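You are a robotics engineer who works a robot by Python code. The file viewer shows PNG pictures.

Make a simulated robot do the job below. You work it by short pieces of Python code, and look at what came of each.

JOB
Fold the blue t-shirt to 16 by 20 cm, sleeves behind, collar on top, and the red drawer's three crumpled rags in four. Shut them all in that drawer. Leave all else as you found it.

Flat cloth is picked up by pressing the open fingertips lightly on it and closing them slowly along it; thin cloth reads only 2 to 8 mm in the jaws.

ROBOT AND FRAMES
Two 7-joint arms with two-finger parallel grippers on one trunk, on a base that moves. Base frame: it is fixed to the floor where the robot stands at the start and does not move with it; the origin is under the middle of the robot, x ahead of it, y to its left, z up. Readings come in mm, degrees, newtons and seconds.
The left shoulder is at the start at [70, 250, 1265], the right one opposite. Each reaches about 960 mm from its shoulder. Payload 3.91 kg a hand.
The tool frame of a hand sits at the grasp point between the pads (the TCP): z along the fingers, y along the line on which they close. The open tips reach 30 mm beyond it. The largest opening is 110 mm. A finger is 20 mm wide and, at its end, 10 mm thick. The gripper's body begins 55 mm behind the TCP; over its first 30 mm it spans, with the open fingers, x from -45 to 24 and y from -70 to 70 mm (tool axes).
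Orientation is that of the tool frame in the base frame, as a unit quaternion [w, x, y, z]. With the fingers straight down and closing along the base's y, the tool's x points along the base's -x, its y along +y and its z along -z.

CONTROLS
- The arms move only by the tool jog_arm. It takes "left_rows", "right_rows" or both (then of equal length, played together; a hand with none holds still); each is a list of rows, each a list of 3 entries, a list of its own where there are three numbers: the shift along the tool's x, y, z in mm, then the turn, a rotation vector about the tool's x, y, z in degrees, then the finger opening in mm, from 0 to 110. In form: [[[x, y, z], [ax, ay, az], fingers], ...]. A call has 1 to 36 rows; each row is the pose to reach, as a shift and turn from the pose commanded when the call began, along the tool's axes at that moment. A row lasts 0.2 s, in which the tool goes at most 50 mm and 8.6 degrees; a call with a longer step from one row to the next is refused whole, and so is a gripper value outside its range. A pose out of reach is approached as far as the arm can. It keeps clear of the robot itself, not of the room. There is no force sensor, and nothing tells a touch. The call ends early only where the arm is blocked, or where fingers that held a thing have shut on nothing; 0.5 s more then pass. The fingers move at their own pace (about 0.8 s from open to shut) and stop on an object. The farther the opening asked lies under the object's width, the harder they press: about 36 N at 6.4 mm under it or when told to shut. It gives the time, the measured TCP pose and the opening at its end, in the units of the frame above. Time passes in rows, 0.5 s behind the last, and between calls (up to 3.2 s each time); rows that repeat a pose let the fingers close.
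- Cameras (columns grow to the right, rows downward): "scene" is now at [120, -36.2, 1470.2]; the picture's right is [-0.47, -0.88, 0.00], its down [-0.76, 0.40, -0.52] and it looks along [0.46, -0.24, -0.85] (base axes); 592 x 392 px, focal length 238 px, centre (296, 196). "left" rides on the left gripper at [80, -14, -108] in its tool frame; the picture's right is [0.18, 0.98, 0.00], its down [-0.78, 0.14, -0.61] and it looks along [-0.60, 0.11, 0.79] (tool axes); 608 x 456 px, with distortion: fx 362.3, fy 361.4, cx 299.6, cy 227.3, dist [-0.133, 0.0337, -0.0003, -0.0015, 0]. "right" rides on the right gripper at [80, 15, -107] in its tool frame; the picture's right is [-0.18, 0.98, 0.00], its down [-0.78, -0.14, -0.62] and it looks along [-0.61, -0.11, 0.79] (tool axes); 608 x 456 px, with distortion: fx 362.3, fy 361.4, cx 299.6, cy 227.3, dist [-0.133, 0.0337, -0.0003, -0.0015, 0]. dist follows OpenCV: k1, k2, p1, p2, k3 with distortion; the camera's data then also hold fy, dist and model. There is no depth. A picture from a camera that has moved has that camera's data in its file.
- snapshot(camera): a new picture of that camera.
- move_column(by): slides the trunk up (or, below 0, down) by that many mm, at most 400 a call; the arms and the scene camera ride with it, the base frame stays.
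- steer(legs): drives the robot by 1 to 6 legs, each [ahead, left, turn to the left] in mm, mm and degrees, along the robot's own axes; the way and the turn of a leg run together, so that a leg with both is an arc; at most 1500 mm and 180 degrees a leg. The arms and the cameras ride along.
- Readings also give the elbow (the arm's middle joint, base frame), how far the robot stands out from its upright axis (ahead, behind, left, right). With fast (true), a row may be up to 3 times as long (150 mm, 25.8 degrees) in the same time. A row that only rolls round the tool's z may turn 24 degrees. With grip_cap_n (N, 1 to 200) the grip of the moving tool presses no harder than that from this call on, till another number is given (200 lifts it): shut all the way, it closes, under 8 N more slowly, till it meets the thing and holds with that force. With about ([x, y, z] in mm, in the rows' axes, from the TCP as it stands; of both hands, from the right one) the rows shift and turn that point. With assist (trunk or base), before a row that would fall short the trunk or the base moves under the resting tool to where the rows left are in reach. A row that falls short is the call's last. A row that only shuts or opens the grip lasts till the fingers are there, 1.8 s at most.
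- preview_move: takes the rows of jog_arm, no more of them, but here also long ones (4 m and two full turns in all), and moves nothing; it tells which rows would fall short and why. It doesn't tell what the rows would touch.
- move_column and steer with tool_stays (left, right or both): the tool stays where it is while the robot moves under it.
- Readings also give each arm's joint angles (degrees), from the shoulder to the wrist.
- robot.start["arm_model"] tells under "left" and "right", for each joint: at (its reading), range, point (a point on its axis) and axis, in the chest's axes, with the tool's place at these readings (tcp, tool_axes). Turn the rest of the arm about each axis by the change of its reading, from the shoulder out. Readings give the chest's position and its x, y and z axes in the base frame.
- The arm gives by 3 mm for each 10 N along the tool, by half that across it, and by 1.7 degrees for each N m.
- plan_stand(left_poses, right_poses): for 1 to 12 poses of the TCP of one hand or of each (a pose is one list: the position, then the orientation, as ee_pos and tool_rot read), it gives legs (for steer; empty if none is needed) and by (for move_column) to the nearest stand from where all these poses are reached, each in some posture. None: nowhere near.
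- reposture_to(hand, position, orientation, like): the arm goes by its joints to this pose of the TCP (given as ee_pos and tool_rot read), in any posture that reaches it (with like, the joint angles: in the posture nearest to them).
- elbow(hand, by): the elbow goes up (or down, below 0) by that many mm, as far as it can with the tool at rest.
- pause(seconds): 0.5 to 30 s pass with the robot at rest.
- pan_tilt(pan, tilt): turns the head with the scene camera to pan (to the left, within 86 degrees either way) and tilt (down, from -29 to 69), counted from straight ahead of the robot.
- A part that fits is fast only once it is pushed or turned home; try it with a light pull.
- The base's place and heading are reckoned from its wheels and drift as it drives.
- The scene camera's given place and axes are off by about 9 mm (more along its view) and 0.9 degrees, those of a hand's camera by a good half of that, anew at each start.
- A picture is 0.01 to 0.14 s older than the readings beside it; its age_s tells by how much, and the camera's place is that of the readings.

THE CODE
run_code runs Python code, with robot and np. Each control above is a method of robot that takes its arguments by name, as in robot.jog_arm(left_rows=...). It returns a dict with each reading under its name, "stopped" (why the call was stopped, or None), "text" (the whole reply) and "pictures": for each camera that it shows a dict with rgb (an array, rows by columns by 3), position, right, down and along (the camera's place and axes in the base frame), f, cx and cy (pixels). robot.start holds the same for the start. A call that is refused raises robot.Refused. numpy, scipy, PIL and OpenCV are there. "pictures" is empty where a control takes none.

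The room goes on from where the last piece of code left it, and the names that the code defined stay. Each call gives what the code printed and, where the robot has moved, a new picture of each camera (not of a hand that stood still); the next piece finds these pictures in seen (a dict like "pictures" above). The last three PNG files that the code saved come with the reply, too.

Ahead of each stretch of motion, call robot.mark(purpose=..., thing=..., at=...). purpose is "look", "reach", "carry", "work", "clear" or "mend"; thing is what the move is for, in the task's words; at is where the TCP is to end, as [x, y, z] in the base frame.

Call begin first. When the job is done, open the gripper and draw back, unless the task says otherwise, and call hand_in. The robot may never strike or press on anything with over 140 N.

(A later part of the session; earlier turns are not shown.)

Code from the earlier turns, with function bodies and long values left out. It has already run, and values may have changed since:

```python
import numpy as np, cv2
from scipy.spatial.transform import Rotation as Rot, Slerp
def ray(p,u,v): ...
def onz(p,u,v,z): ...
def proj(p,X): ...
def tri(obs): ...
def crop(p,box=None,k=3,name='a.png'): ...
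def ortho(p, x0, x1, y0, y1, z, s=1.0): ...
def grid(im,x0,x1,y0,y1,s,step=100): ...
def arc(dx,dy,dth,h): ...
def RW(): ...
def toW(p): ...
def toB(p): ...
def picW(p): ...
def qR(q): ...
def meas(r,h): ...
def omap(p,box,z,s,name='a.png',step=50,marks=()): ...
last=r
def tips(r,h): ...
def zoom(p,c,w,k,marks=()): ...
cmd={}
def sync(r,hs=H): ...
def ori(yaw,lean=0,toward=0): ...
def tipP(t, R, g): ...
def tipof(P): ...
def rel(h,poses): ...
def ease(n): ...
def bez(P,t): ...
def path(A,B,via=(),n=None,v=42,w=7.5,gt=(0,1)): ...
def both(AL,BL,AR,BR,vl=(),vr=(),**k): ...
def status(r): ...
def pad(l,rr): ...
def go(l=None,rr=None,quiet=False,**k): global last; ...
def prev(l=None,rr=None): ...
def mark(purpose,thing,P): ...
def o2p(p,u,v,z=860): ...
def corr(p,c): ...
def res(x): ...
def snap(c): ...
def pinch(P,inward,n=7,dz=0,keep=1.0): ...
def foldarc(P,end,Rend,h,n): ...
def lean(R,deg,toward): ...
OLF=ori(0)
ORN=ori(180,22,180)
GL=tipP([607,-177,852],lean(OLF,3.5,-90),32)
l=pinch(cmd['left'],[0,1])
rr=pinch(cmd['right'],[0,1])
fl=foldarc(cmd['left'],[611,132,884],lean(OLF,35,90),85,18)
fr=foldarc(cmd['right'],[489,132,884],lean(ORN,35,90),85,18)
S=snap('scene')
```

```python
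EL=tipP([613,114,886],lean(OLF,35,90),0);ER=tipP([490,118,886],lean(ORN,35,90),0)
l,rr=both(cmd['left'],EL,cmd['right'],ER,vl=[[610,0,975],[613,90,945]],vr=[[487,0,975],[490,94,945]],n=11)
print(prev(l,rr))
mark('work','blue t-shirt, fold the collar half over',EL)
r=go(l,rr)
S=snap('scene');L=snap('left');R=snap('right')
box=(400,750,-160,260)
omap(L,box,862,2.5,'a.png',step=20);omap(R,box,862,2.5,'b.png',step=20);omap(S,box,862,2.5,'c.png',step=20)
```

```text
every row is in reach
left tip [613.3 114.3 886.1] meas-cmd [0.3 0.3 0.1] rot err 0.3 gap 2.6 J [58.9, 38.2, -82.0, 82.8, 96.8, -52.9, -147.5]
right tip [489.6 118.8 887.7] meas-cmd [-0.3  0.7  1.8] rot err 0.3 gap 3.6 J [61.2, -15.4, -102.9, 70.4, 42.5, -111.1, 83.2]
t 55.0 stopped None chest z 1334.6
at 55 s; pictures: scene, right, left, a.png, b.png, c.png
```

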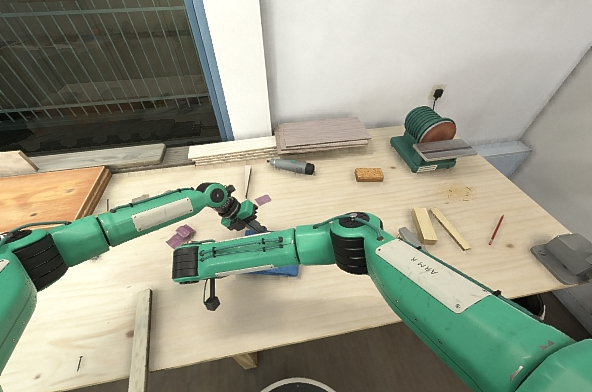

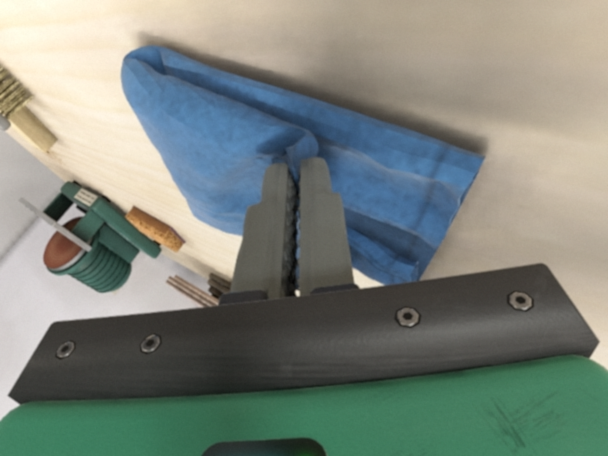

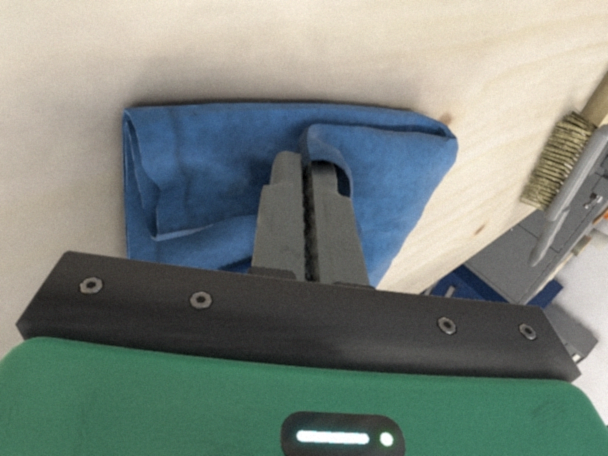

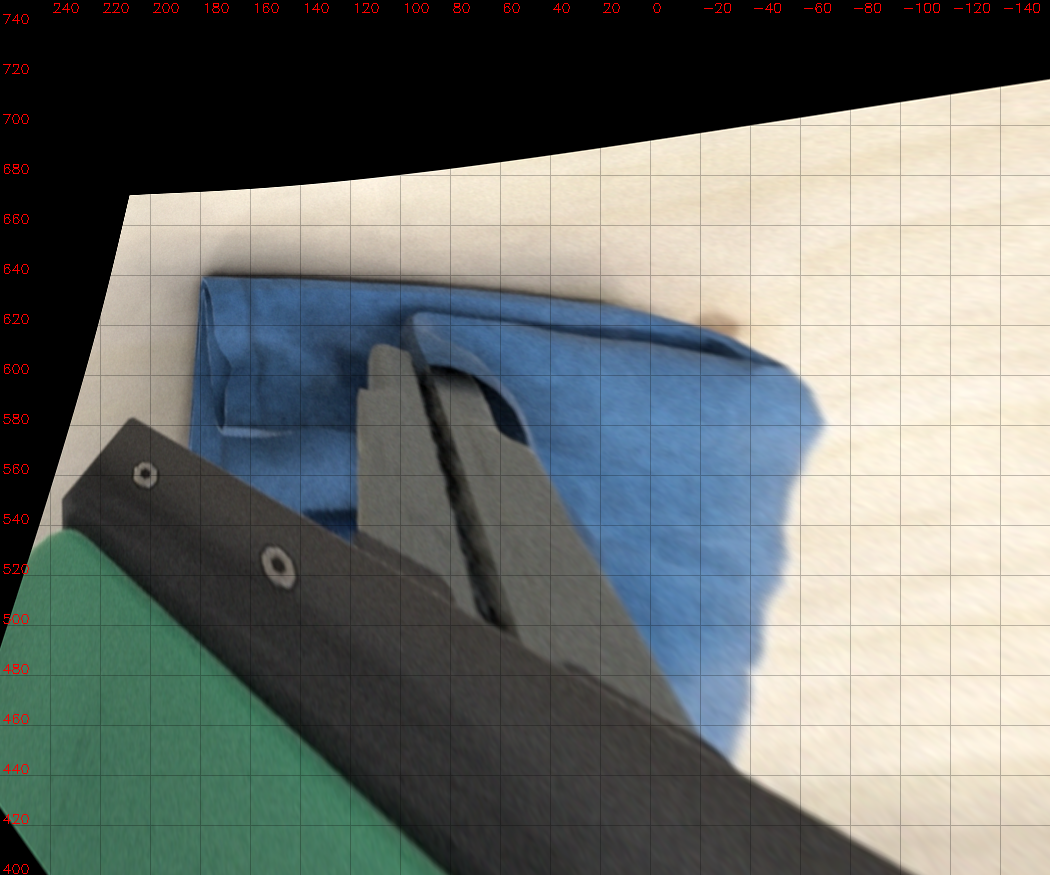

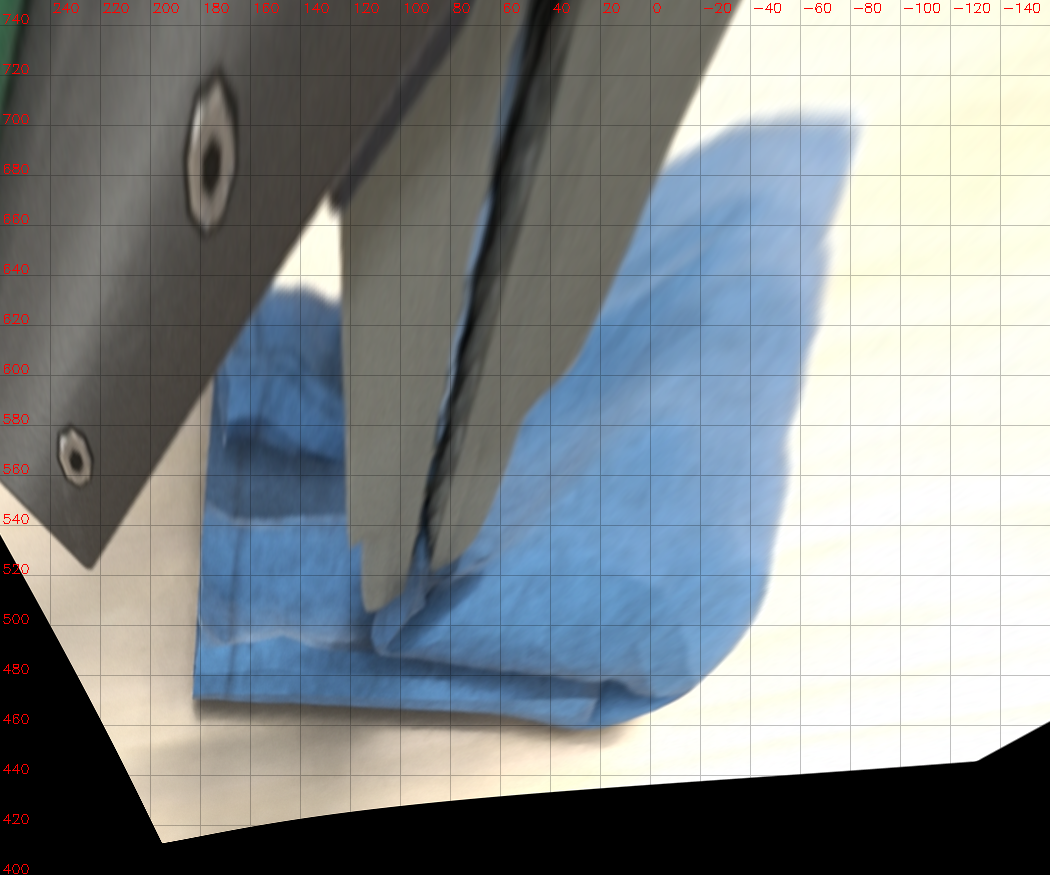

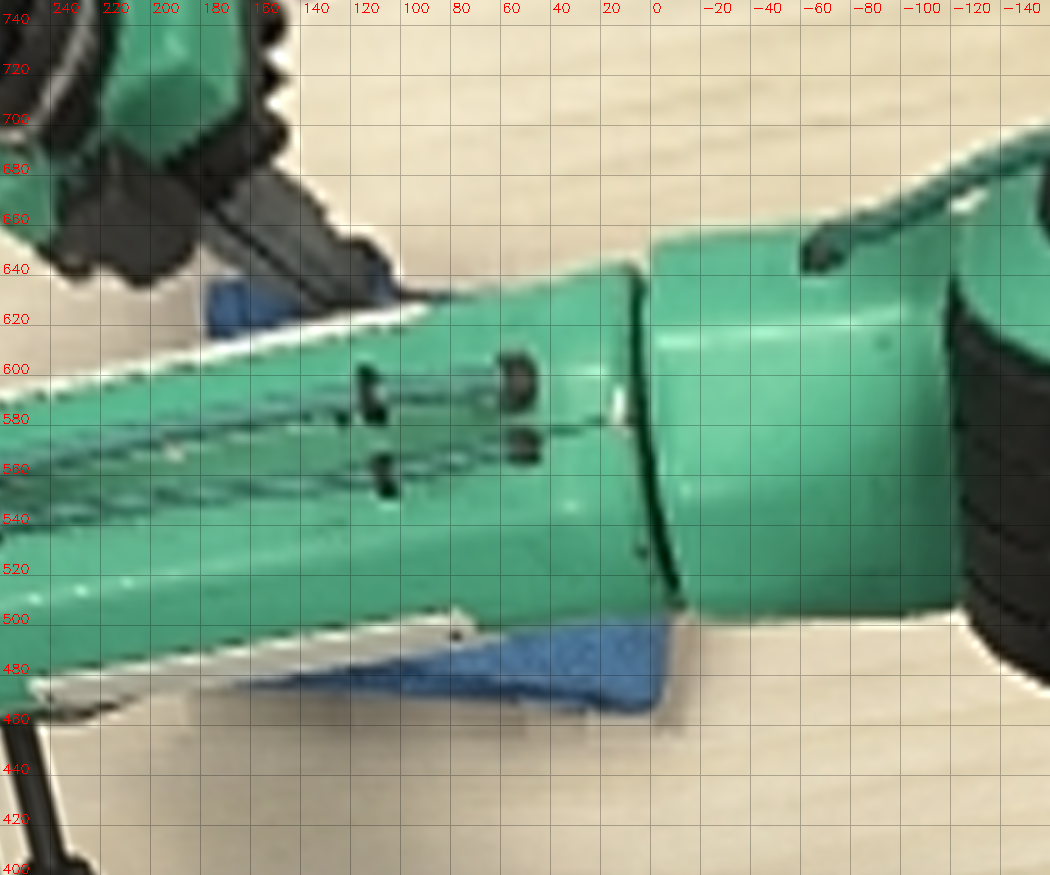

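```python
cl,cr=cmd['left'],cmd['right']
A1=tipP(tipof(cl)+[1,10,-2],lean(OLF,42,90),0);B1=tipP(tipof(cr)+[0,-3,-3],cr[1],0)
l1,r1=both(cl,A1,cr,B1,n=2)
A2=tipP(tipof(A1)+[0,0,7],A1[1],26);B2=tipP(tipof(B1)+[0,0,7],B1[1],26)
l2,r2=both(A1,A2,B1,B2,n=3)
A25=tipP(tipof(A2)+[0,50,25],lean(OLF,38,90),26);B25=tipP(tipof(B2)+[0,42,25],lean(ORN,28,90),26)
l25,r25=both(A2,A25,B2,B25,n=3)
A3=tipP([600,270,980],ori(45),40);B3=tipP([470,-130,985],ori(180,10,180),40)
l3,r3=both(A25,A3,B25,B3,vl=[tipof(A25)+[0,40,35]],vr=[tipof(B25)+[0,10,80]])
print(len(l3),prev(l1+l2+l25+l3,r1+r2+r25+r3))
```

```text
10 every row is in reach
at 55 s; pictures: scene
```

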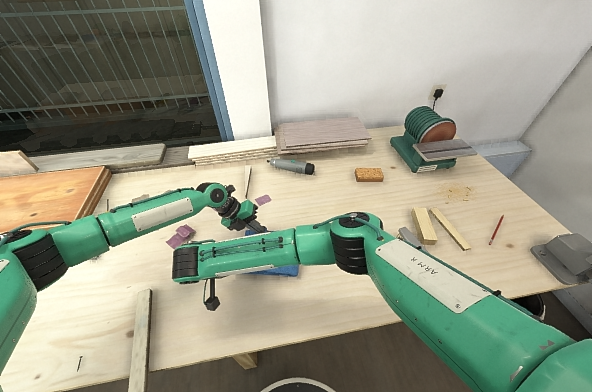

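```python
mark('clear','blue t-shirt',A3)
r=go(l1+l2+l25+l3,r1+r2+r25+r3)
S=snap('scene');L=snap('left');R=snap('right')
box=(400,750,-160,260)
omap(L,box,866,2.5,'a.png',step=20);omap(R,box,866,2.5,'b.png',step=20);omap(S,box,866,2.5,'c.png',step=20)
```

```text
left tip [600.9 270.4 980.3] meas-cmd [0.8 0.4 0.3] rot err 0.3 gap 41.0 J [75.9, 47.8, -89.8, 96.0, 79.0, -80.4, -85.9]
right tip [ 469.8 -129.5  985.5] meas-cmd [-0.1  0.5  0.6] rot err 0.5 gap 40.5 J [75.3, 40.3, -95.9, 123.2, 62.0, -82.4, 85.3]
t 59.1 stopped None chest z 1335.1
at 59 s; pictures: scene, right, left, a.png, b.png, c.png
```

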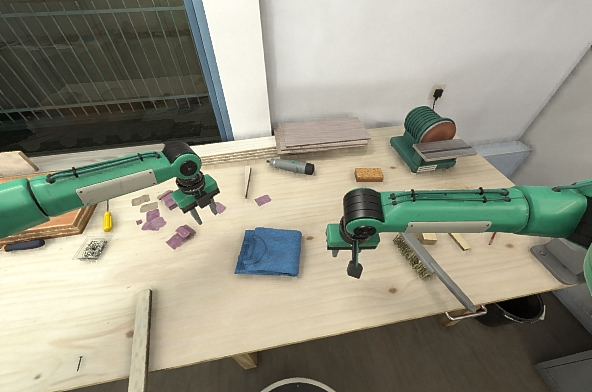

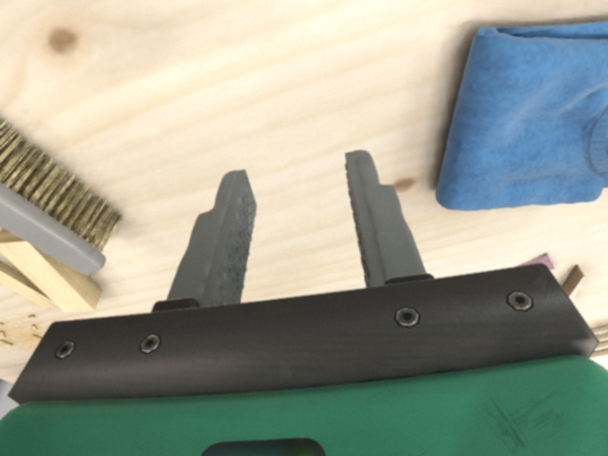

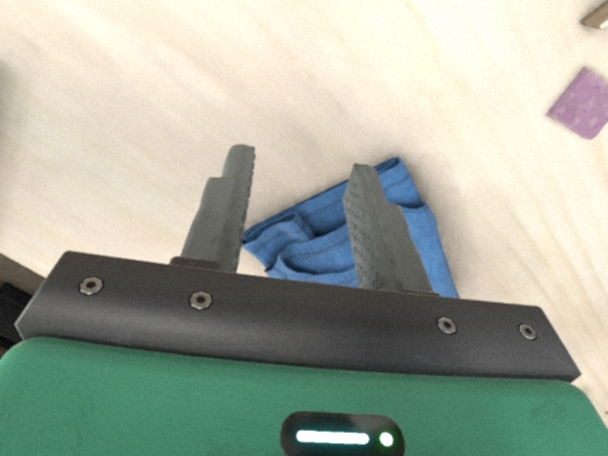

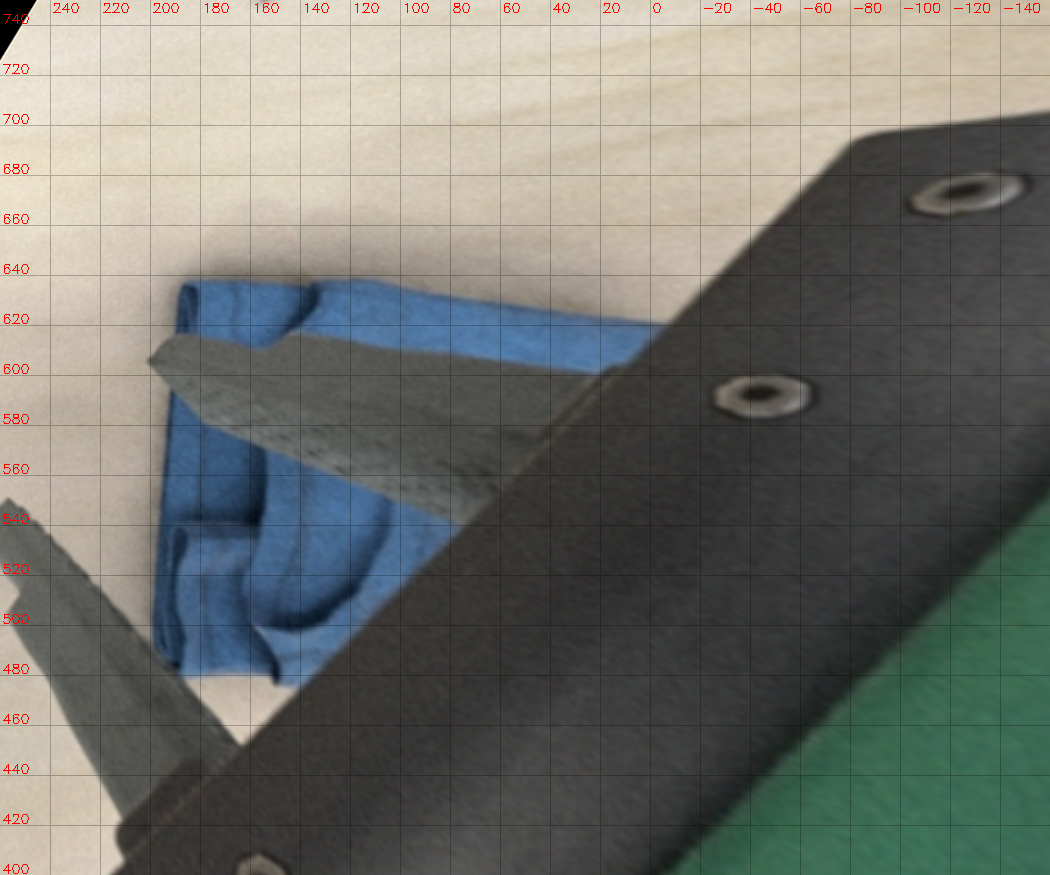

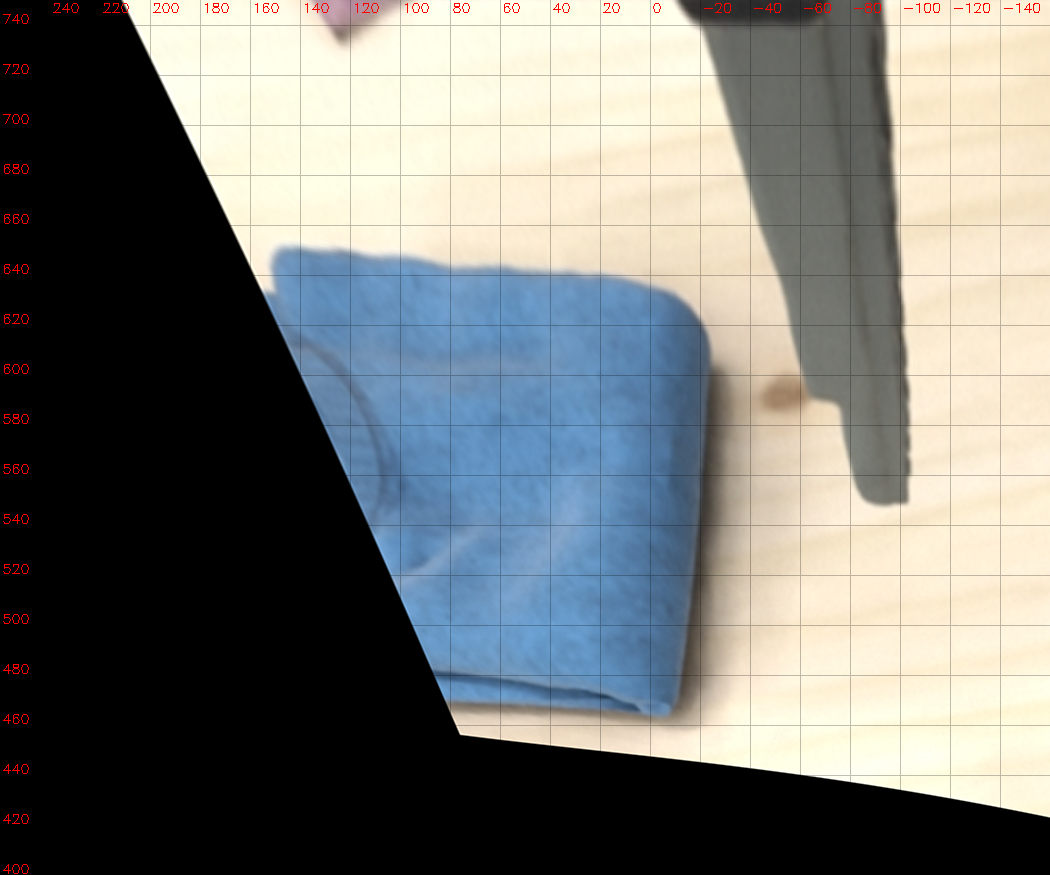

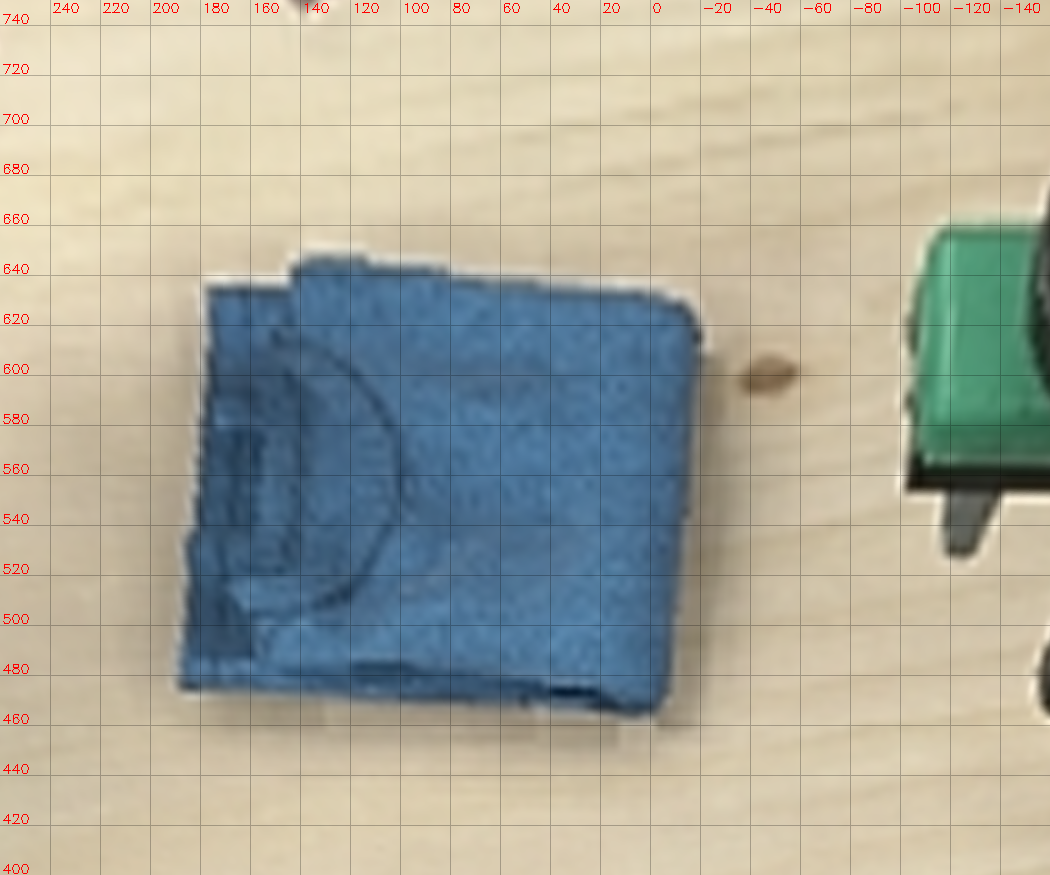

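```python
SH_S=S
EA=10.3; e1=np.array([np.cos(np.radians(EA)),np.sin(np.radians(EA)),0]); e2=np.array([-e1[1],e1[0],0])
print('handle right end in scene',onz(S,487,310,648),onz(S,450,319,648))
HB=np.array([414,-608,648.])
OH=ori(-90+EA,50,180+EA)
PRE=tipP(HB-OH.apply([0,0,65.]),OH,36)
rr=path(cmd['right'],PRE,via=[[330,-330,1000],[230,-600,900]])
print(len(rr),prev(None,rr))
crop(S,(400,250,560,360),8,'a.png')
```

```text
handle right end in scene [ 430.9 -683.3  648. ] [ 402.3 -537.9  648. ]
21 right hand would fall short: row 7, 8, 9, 10 (row 7: joint 4 at its end (1 is at the shoulder); short by 13.0 mm and 2.0 degrees; another posture of the arm reaches the last pose; with assist the robot looks for a place from which the rows are in reach)
at 59 s; pictures: scene, a.png
```

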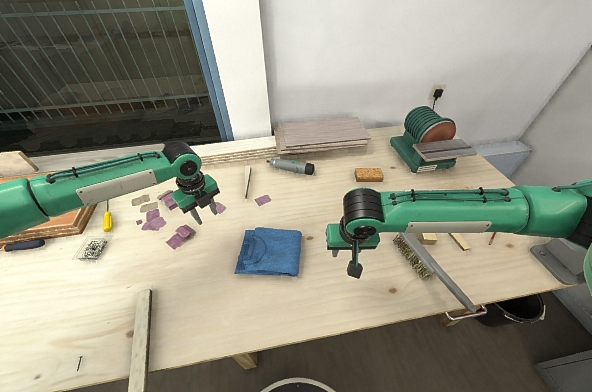

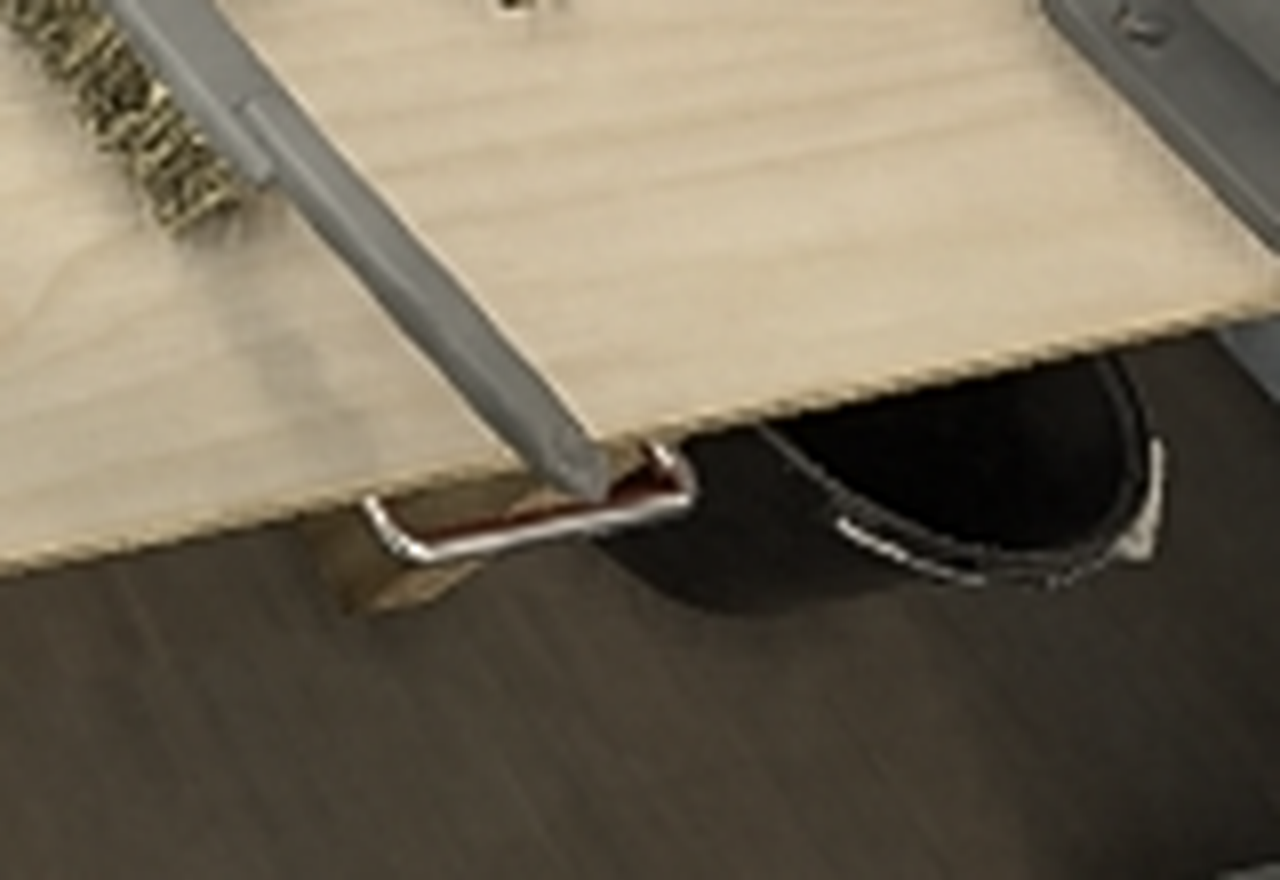

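```python
def spline(keys,n=None,v=42,w=7.5):
    """smooth path through key poses (tip point, rotation, gap), eased at both ends"""
    from scipy.interpolate import PchipInterpolator, CubicSpline
    T=np.array([tipof(k) for k in keys]); R0=keys[0][1]
    d=[max(np.linalg.norm(T[i+1]-T[i])/v,np.degrees((keys[i][1].inv()*keys[i+1][1]).magnitude())/w,abs(keys[i+1][2]-keys[i][2])/25,0.3) for i in range(len(keys)-1)]
    s=np.r_[0,np.cumsum(d)]; f=PchipInterpolator(s,T,axis=0); sl=Slerp(s,Rot.concatenate([k[1] for k in keys])); G=[k[2] for k in keys]
    m=n or int(np.ceil(1.2*s[-1]))
    while True:
        out=[tipP(f(e*s[-1]),sl(min(e*s[-1],s[-1])),float(np.interp(e*s[-1],s,G))) for e in ease(m)]
        P=[keys[0]]+out
        ok=all(np.linalg.norm(a[0]-b_[0])<49 and np.degrees((a[1].inv()*b_[1]).magnitude())<8.4 for a,b_ in zip(P[:-1],P[1:]))
        if ok or n: return out
        m+=1
def sp2(kl,kr,**k):
    n=max(len(spline(kl,**k)),len(spline(kr,**k))); k.pop('n',None)
    return spline(kl,n=n,**k),spline(kr,n=n,**k)
HB=np.array([414,-610,648.])
PRE=tipP(HB-OH.apply([0,0,60.]),OH,36)
rr=spline([cmd['right'],tipP([390,-380,965],ori(-145,10,190),38),tipP([300,-570,870],ori(-105,25,190),36),tipP([320,-625,745],ori(-85,45,190),36),PRE])
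t=prev(None,rr);print(len(rr),t)
if 'every row' in t:
    mark('reach','red drawer handle',PRE)
    r=go(None,rr)
    R=snap('right');crop(R,None,2,'a.png')
```

```text
22 every row is in reach
left tip [600.5 268.3 980.2] meas-cmd [ 0.4 -1.7  0.2] rot err 0.3 gap 41.0 J [75.8, 47.7, -89.9, 95.8, 79.0, -80.3, -86.1]
right tip [ 371.1 -617.4  684.9] meas-cmd [ 2.4  0.6 -1.7] rot err 0.3 gap 37.6 J [9.3, 69.7, -81.4, 68.5, -110.2, -33.6, 98.4]
t 68.1 stopped None chest z 1335.3
at 68 s; pictures: scene, right, a.png
```

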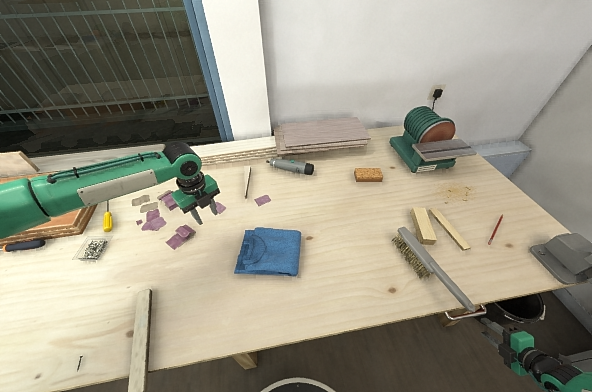

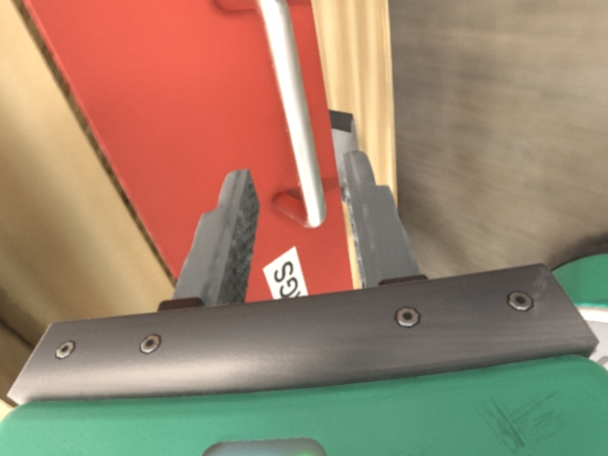

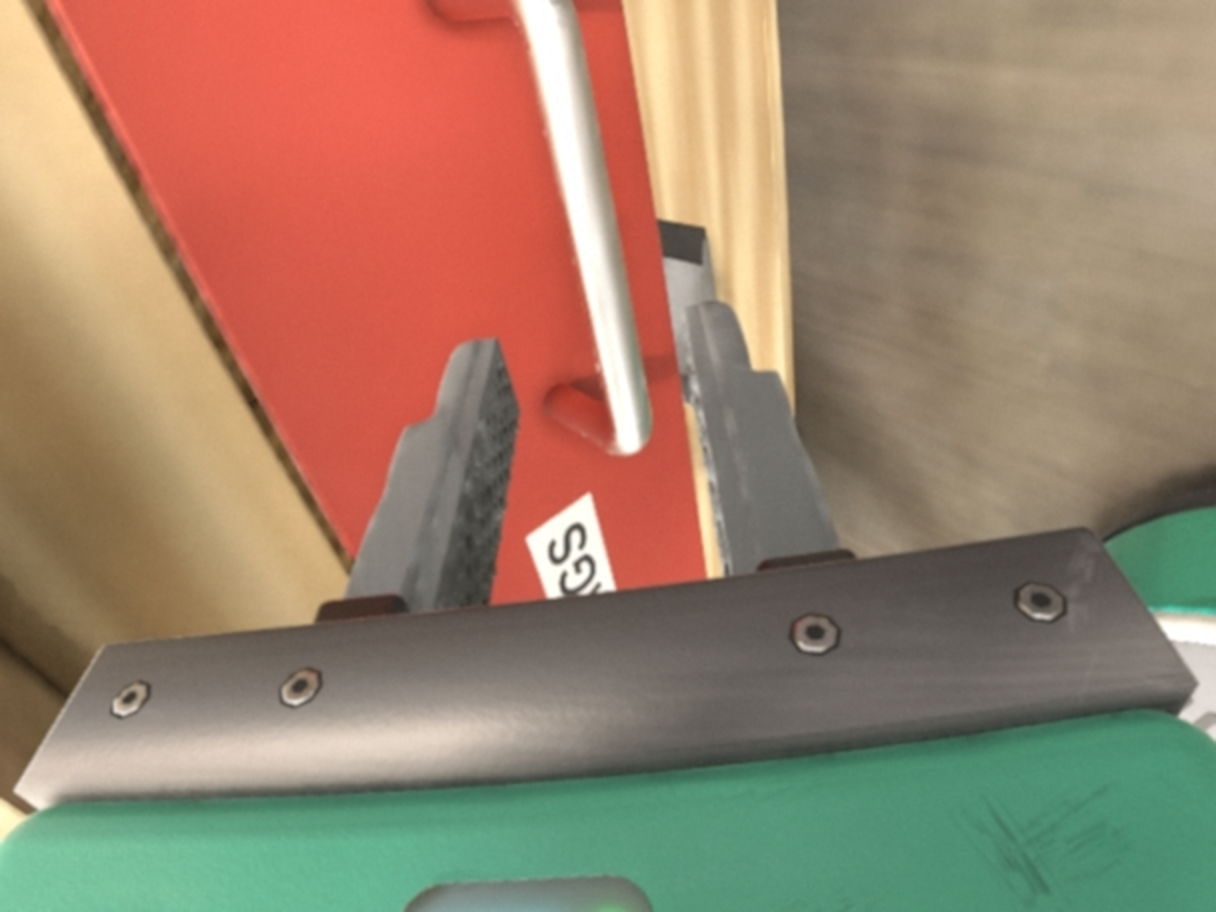

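```python
S=snap('scene')
a,ea=tri([(R,315,222),(S,400+418/8,250+553/8)]);b_,eb=tri([(R,271,-2),(S,400+690/8,250+495/8)])
print(a,ea,b_,eb)
p,Rt=meas(last,'right')
for q in(a,b_): print(Rt.inv().apply(q-p))
print('root',tri([(R,281,202),(S,400+330/8,250+440/8)]))
print(last['right_elbow'],toW(last['right_elbow']))
mid=(a+b_)/2
G=tipP(mid+OH.apply([0,0,17.]),OH,32)
sync(last,['right'])
rr=path(cmd['right'],G,n=4)
pull=path(tipP(tipof(G),OH,0),tipP(tipof(G)-e1*330,OH,0),n=14)
print(prev(None,rr+pull))
```

```text
[ 400.9 -545.4  650.5] [0.5, 0.5] [ 422.7 -675.3  651.8] [0.1, 0.1]
[-65.2  -1.   84.8]
[66.4 -0.7 81.9]
root (array([ 448.7, -529.5,  644.6]), [1.4, 1.4])
[253.9, -63.0, 1180.9] [  94.6 -619.2 1180.9]
every row is in reach
at 68 s; pictures: scene
```

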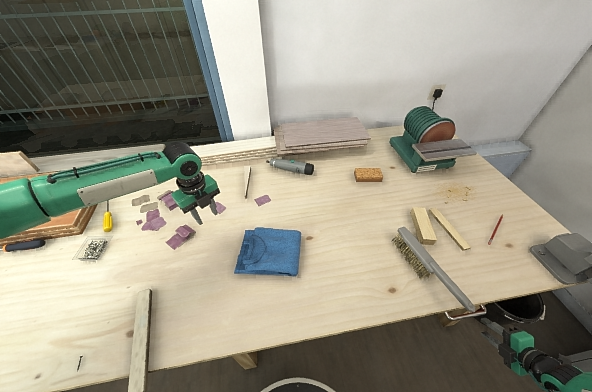

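```python
EA=10.0; e1=np.array([np.cos(np.radians(EA)),np.sin(np.radians(EA)),0]); e2=np.array([-e1[1],e1[0],0])
HB=mid.copy()
mark('reach','red drawer handle',G)
Gc=(G[0],G[1],0)
r=go(None,rr+[Gc])
if 5<r['right_finger_gap']<16:
    E=tipP(tipof(G)-e1*230,OH,0)
    mark('work','red drawer, pull open',E)
    r=go(None,path(Gc,E,n=12))
```

```text
left tip [600.5 268.6 980.2] meas-cmd [ 0.3 -1.3  0.2] rot err 0.3 gap 41.0 J [75.8, 47.7, -89.9, 95.8, 79.0, -80.3, -86.1]
right tip [ 424.2 -607.2  640.4] meas-cmd [-0.5  0.8  0.2] rot err 0.1 gap 13.8 J [15.6, 60.0, -83.8, 55.4, -116.5, -31.5, 105.8]
t 69.7 stopped None chest z 1335.3
left tip [600.8 269.4 979.8] meas-cmd [ 0.7 -0.6 -0.2] rot err 0.3 gap 41.0 J [75.8, 47.7, -89.9, 95.9, 79.0, -80.3, -86.0]
right tip [ 208.6 -644.6  641.2] meas-cmd [10.   3.2  0.5] rot err 1.4 gap 13.8 J [-6.3, 63.7, -84.1, 55.2, -109.0, -54.9, 99.8]
t 72.5 stopped None chest z 1335.7
at 73 s; pictures: scene, right
```

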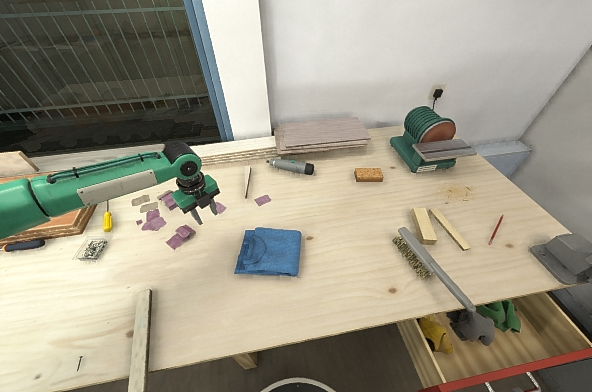

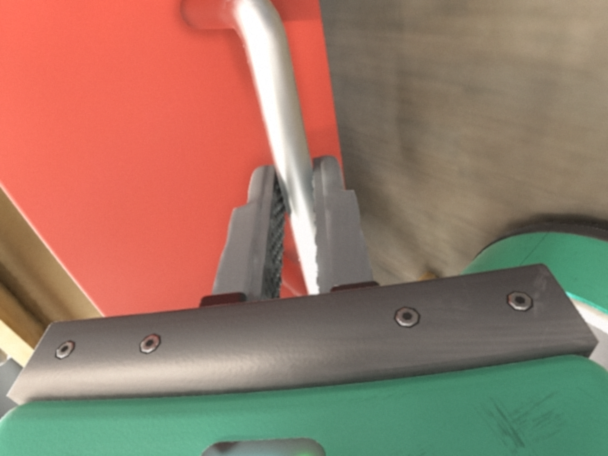

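```python
E2=tipP(tipof(G)-e1*245,OH,0)
mark('work','red drawer, pull open',E2)
r=go(None,path(cmd['right'],E2,n=2))
S=snap('scene');crop(S,(380,270,592,392),7,'a.png')
```

```text
left tip [600.7 269.3 979.9] meas-cmd [ 0.6 -0.6 -0.1] rot err 0.3 gap 41.0 J [75.8, 47.7, -89.9, 95.9, 79.0, -80.3, -86.0]
right tip [ 194.3 -647.   641.1] meas-cmd [10.5  3.4  0.4] rot err 1.4 gap 13.8 J [-7.7, 63.5, -84.3, 54.4, -108.8, -56.5, 99.9]
t 73.3 stopped None chest z 1335.7
at 73 s; pictures: scene, right, a.png
```

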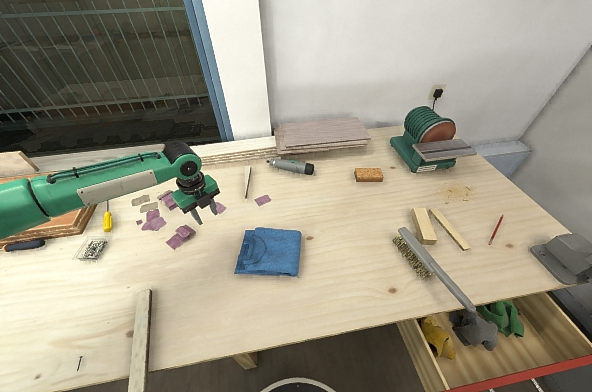

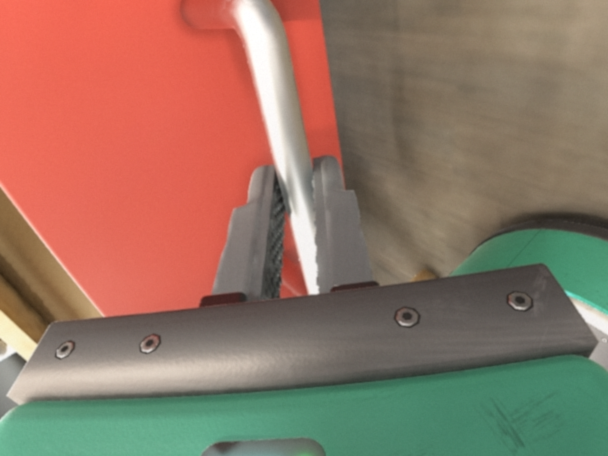

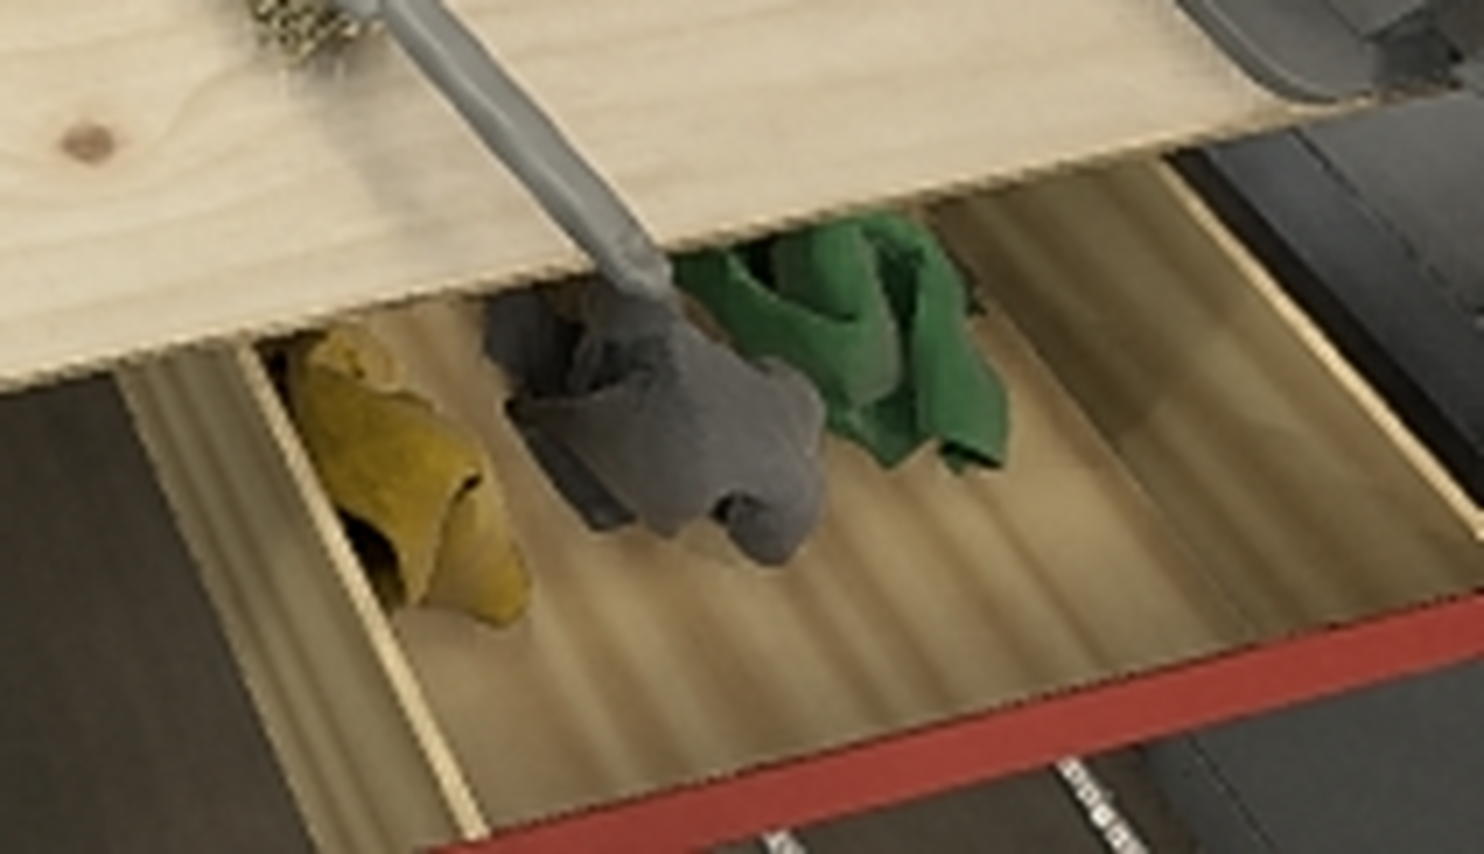

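```python
for d in (305,345):
    E2=tipP(tipof(G)-e1*d,OH,0)
    mark('work','red drawer, pull open',E2)
    r=go(None,path(cmd['right'],E2,n=4 if d==305 else 3))
    lag=(meas(r,'right')[0]-cmd['right'][0])@e1; print(d,lag)
    if lag>14 or r['stopped']: break
S=snap('scene');crop(S,(380,270,592,392),7,'a.png')
```

```text
left tip [600.8 269.5 980. ] meas-cmd [ 0.6 -0.5 -0. ] rot err 0.3 gap 41.0 J [75.8, 47.7, -89.9, 95.8, 79.0, -80.3, -86.1]
right tip [ 134.6 -657.6  641.5] meas-cmd [9.9 3.1 0.7] rot err 1.5 gap 13.8 J [-13.0, 61.4, -85.1, 49.4, -108.2, -63.3, 101.2]
t 74.4 stopped None chest z 1335.7
305 10.268073388554148
left tip [600.9 269.6 979.8] meas-cmd [ 0.8 -0.3 -0.2] rot err 0.3 gap 41.0 J [75.8, 47.7, -89.9, 95.8, 79.0, -80.3, -86.1]
right tip [  94.9 -664.5  641.2] meas-cmd [9.6 3.1 0.5] rot err 1.4 gap 13.8 J [-16.4, 59.2, -85.6, 44.6, -107.9, -67.7, 102.8]
t 75.4 stopped None chest z 1335.7
345 10.043721047058204
at 75 s; pictures: scene, right, a.png
```

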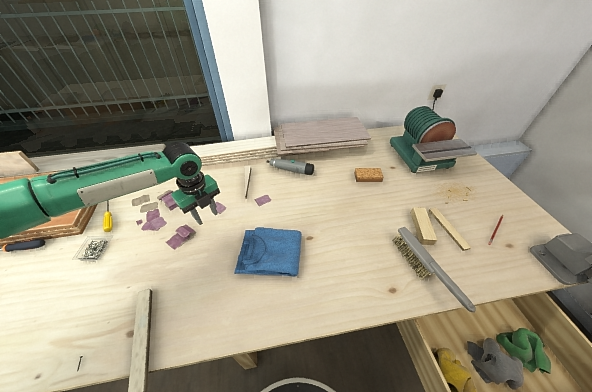

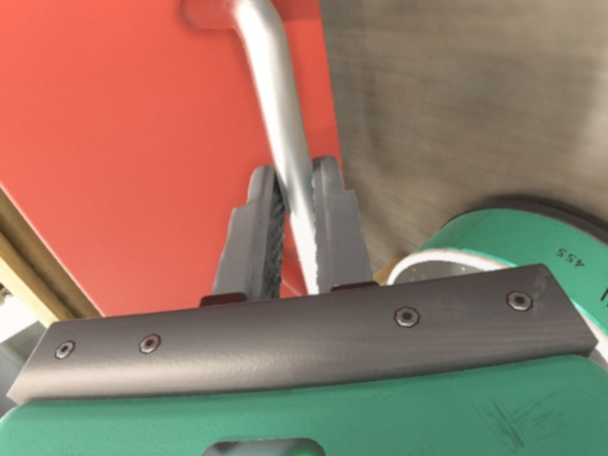

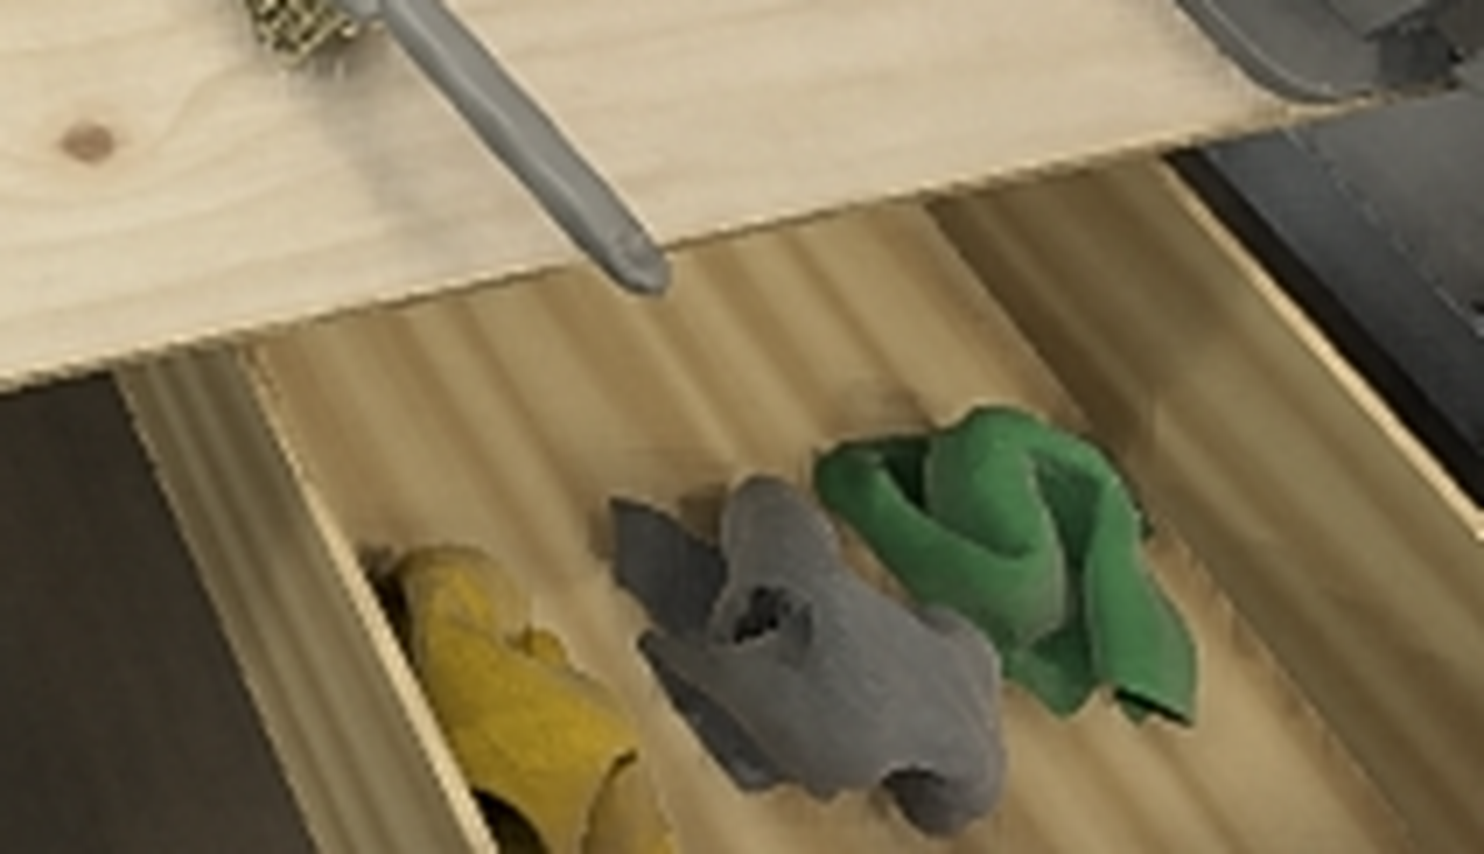

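```python
for d in (365,385):
    E2=tipP(tipof(G)-e1*d,OH,0)
    mark('work','red drawer, pull open',E2)
    r=go(None,path(cmd['right'],E2,n=2),quiet=True)
    lag=(meas(r,'right')[0]-cmd['right'][0])@e1; print(d,lag)
    if lag>13 or r['stopped']: break
status(r)
S=snap('scene');crop(S,(380,270,592,392),7,'a.png')
```

```text
365 10.279003475470132
385 9.755604992261166
left tip [600.8 269.6 979.9] meas-cmd [ 0.7 -0.3 -0.1] rot err 0.3 gap 41.0 J [75.8, 47.7, -89.9, 95.8, 79.0, -80.3, -86.1]
right tip [  55.3 -671.6  641.5] meas-cmd [9.4 3.  0.8] rot err 1.4 gap 13.8 J [-19.7, 56.0, -86.0, 38.2, -107.7, -72.2, 105.1]
t 76.9 stopped None chest z 1335.7
at 77 s; pictures: scene, right, a.png
```

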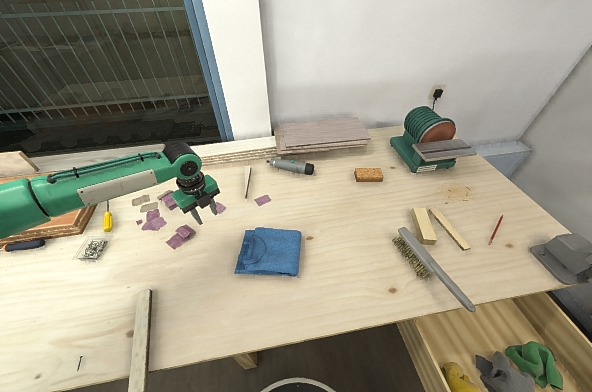

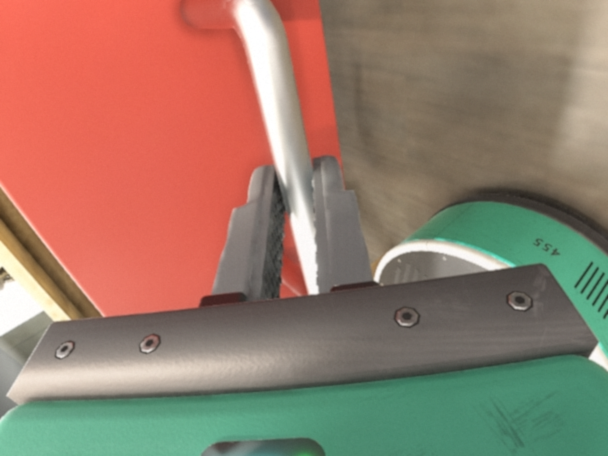

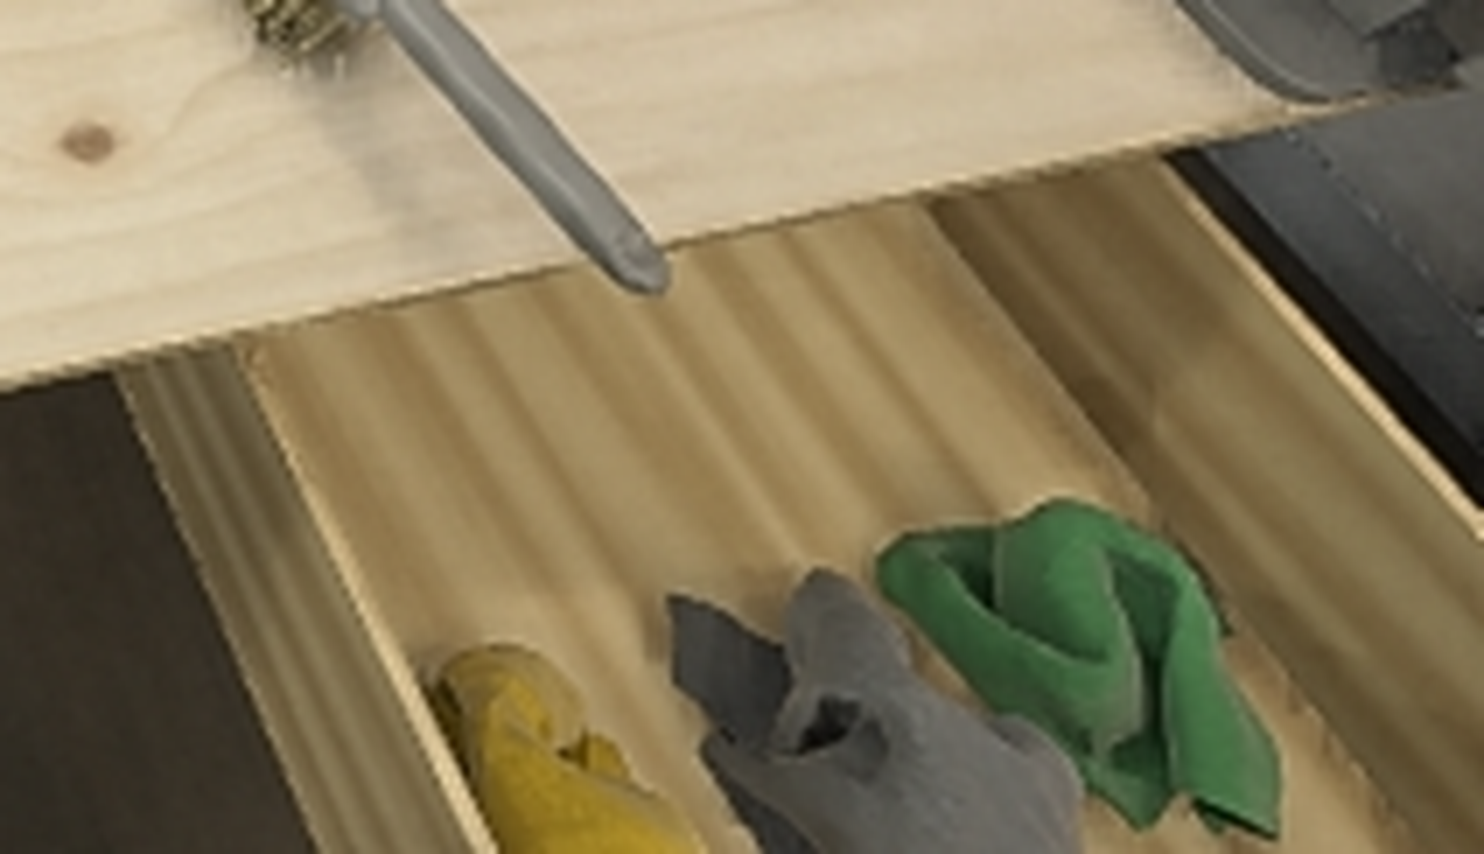

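```python
p,Rm=meas(last,'right')
DR_OUT=-(p+Rm.apply([0,0,30.])-tipof(G))@e1; print('out',DR_OUT)
A=tipP(tipof(G)-e1*(DR_OUT+1),OH,0); Ao=(A[0],OH,36)
B=tipP(tipof(A)-OH.apply([0,0,45.]),OH,36)
C=tipP([45,-655,790],ori(-115,30,160),60)
D=tipP([200,-620,900],ori(190,5,100),100)
rr=[A,Ao,Ao]+spline([Ao,B,C,D])
t=prev(None,rr);print(len(rr),t)
if 'every row' in t:
    mark('clear','red drawer handle, on to the rags',D)
    r=go(None,rr)
    RD1=snap('right');crop(RD1,None,2.5,'a.png')
    omap(RD1,(50,500,-920,-360),605,2.5,'b.png')
```

```text
out 374.8257591471692
21 every row is in reach
left tip [600.1 268.8 980.7] meas-cmd [-0.1 -1.2  0.7] rot err 0.3 gap 41.0 J [75.8, 47.7, -89.9, 95.9, 79.0, -80.3, -86.0]
right tip [ 199.5 -620.2  899.4] meas-cmd [-0.5 -0.3 -0.6] rot err 0.2 gap 100.6 J [-36.6, 122.6, -49.7, 118.3, -3.0, -7.6, 103.4]
t 82.0 stopped None chest z 1335.3
at 82 s; pictures: scene, right, a.png, b.png
```

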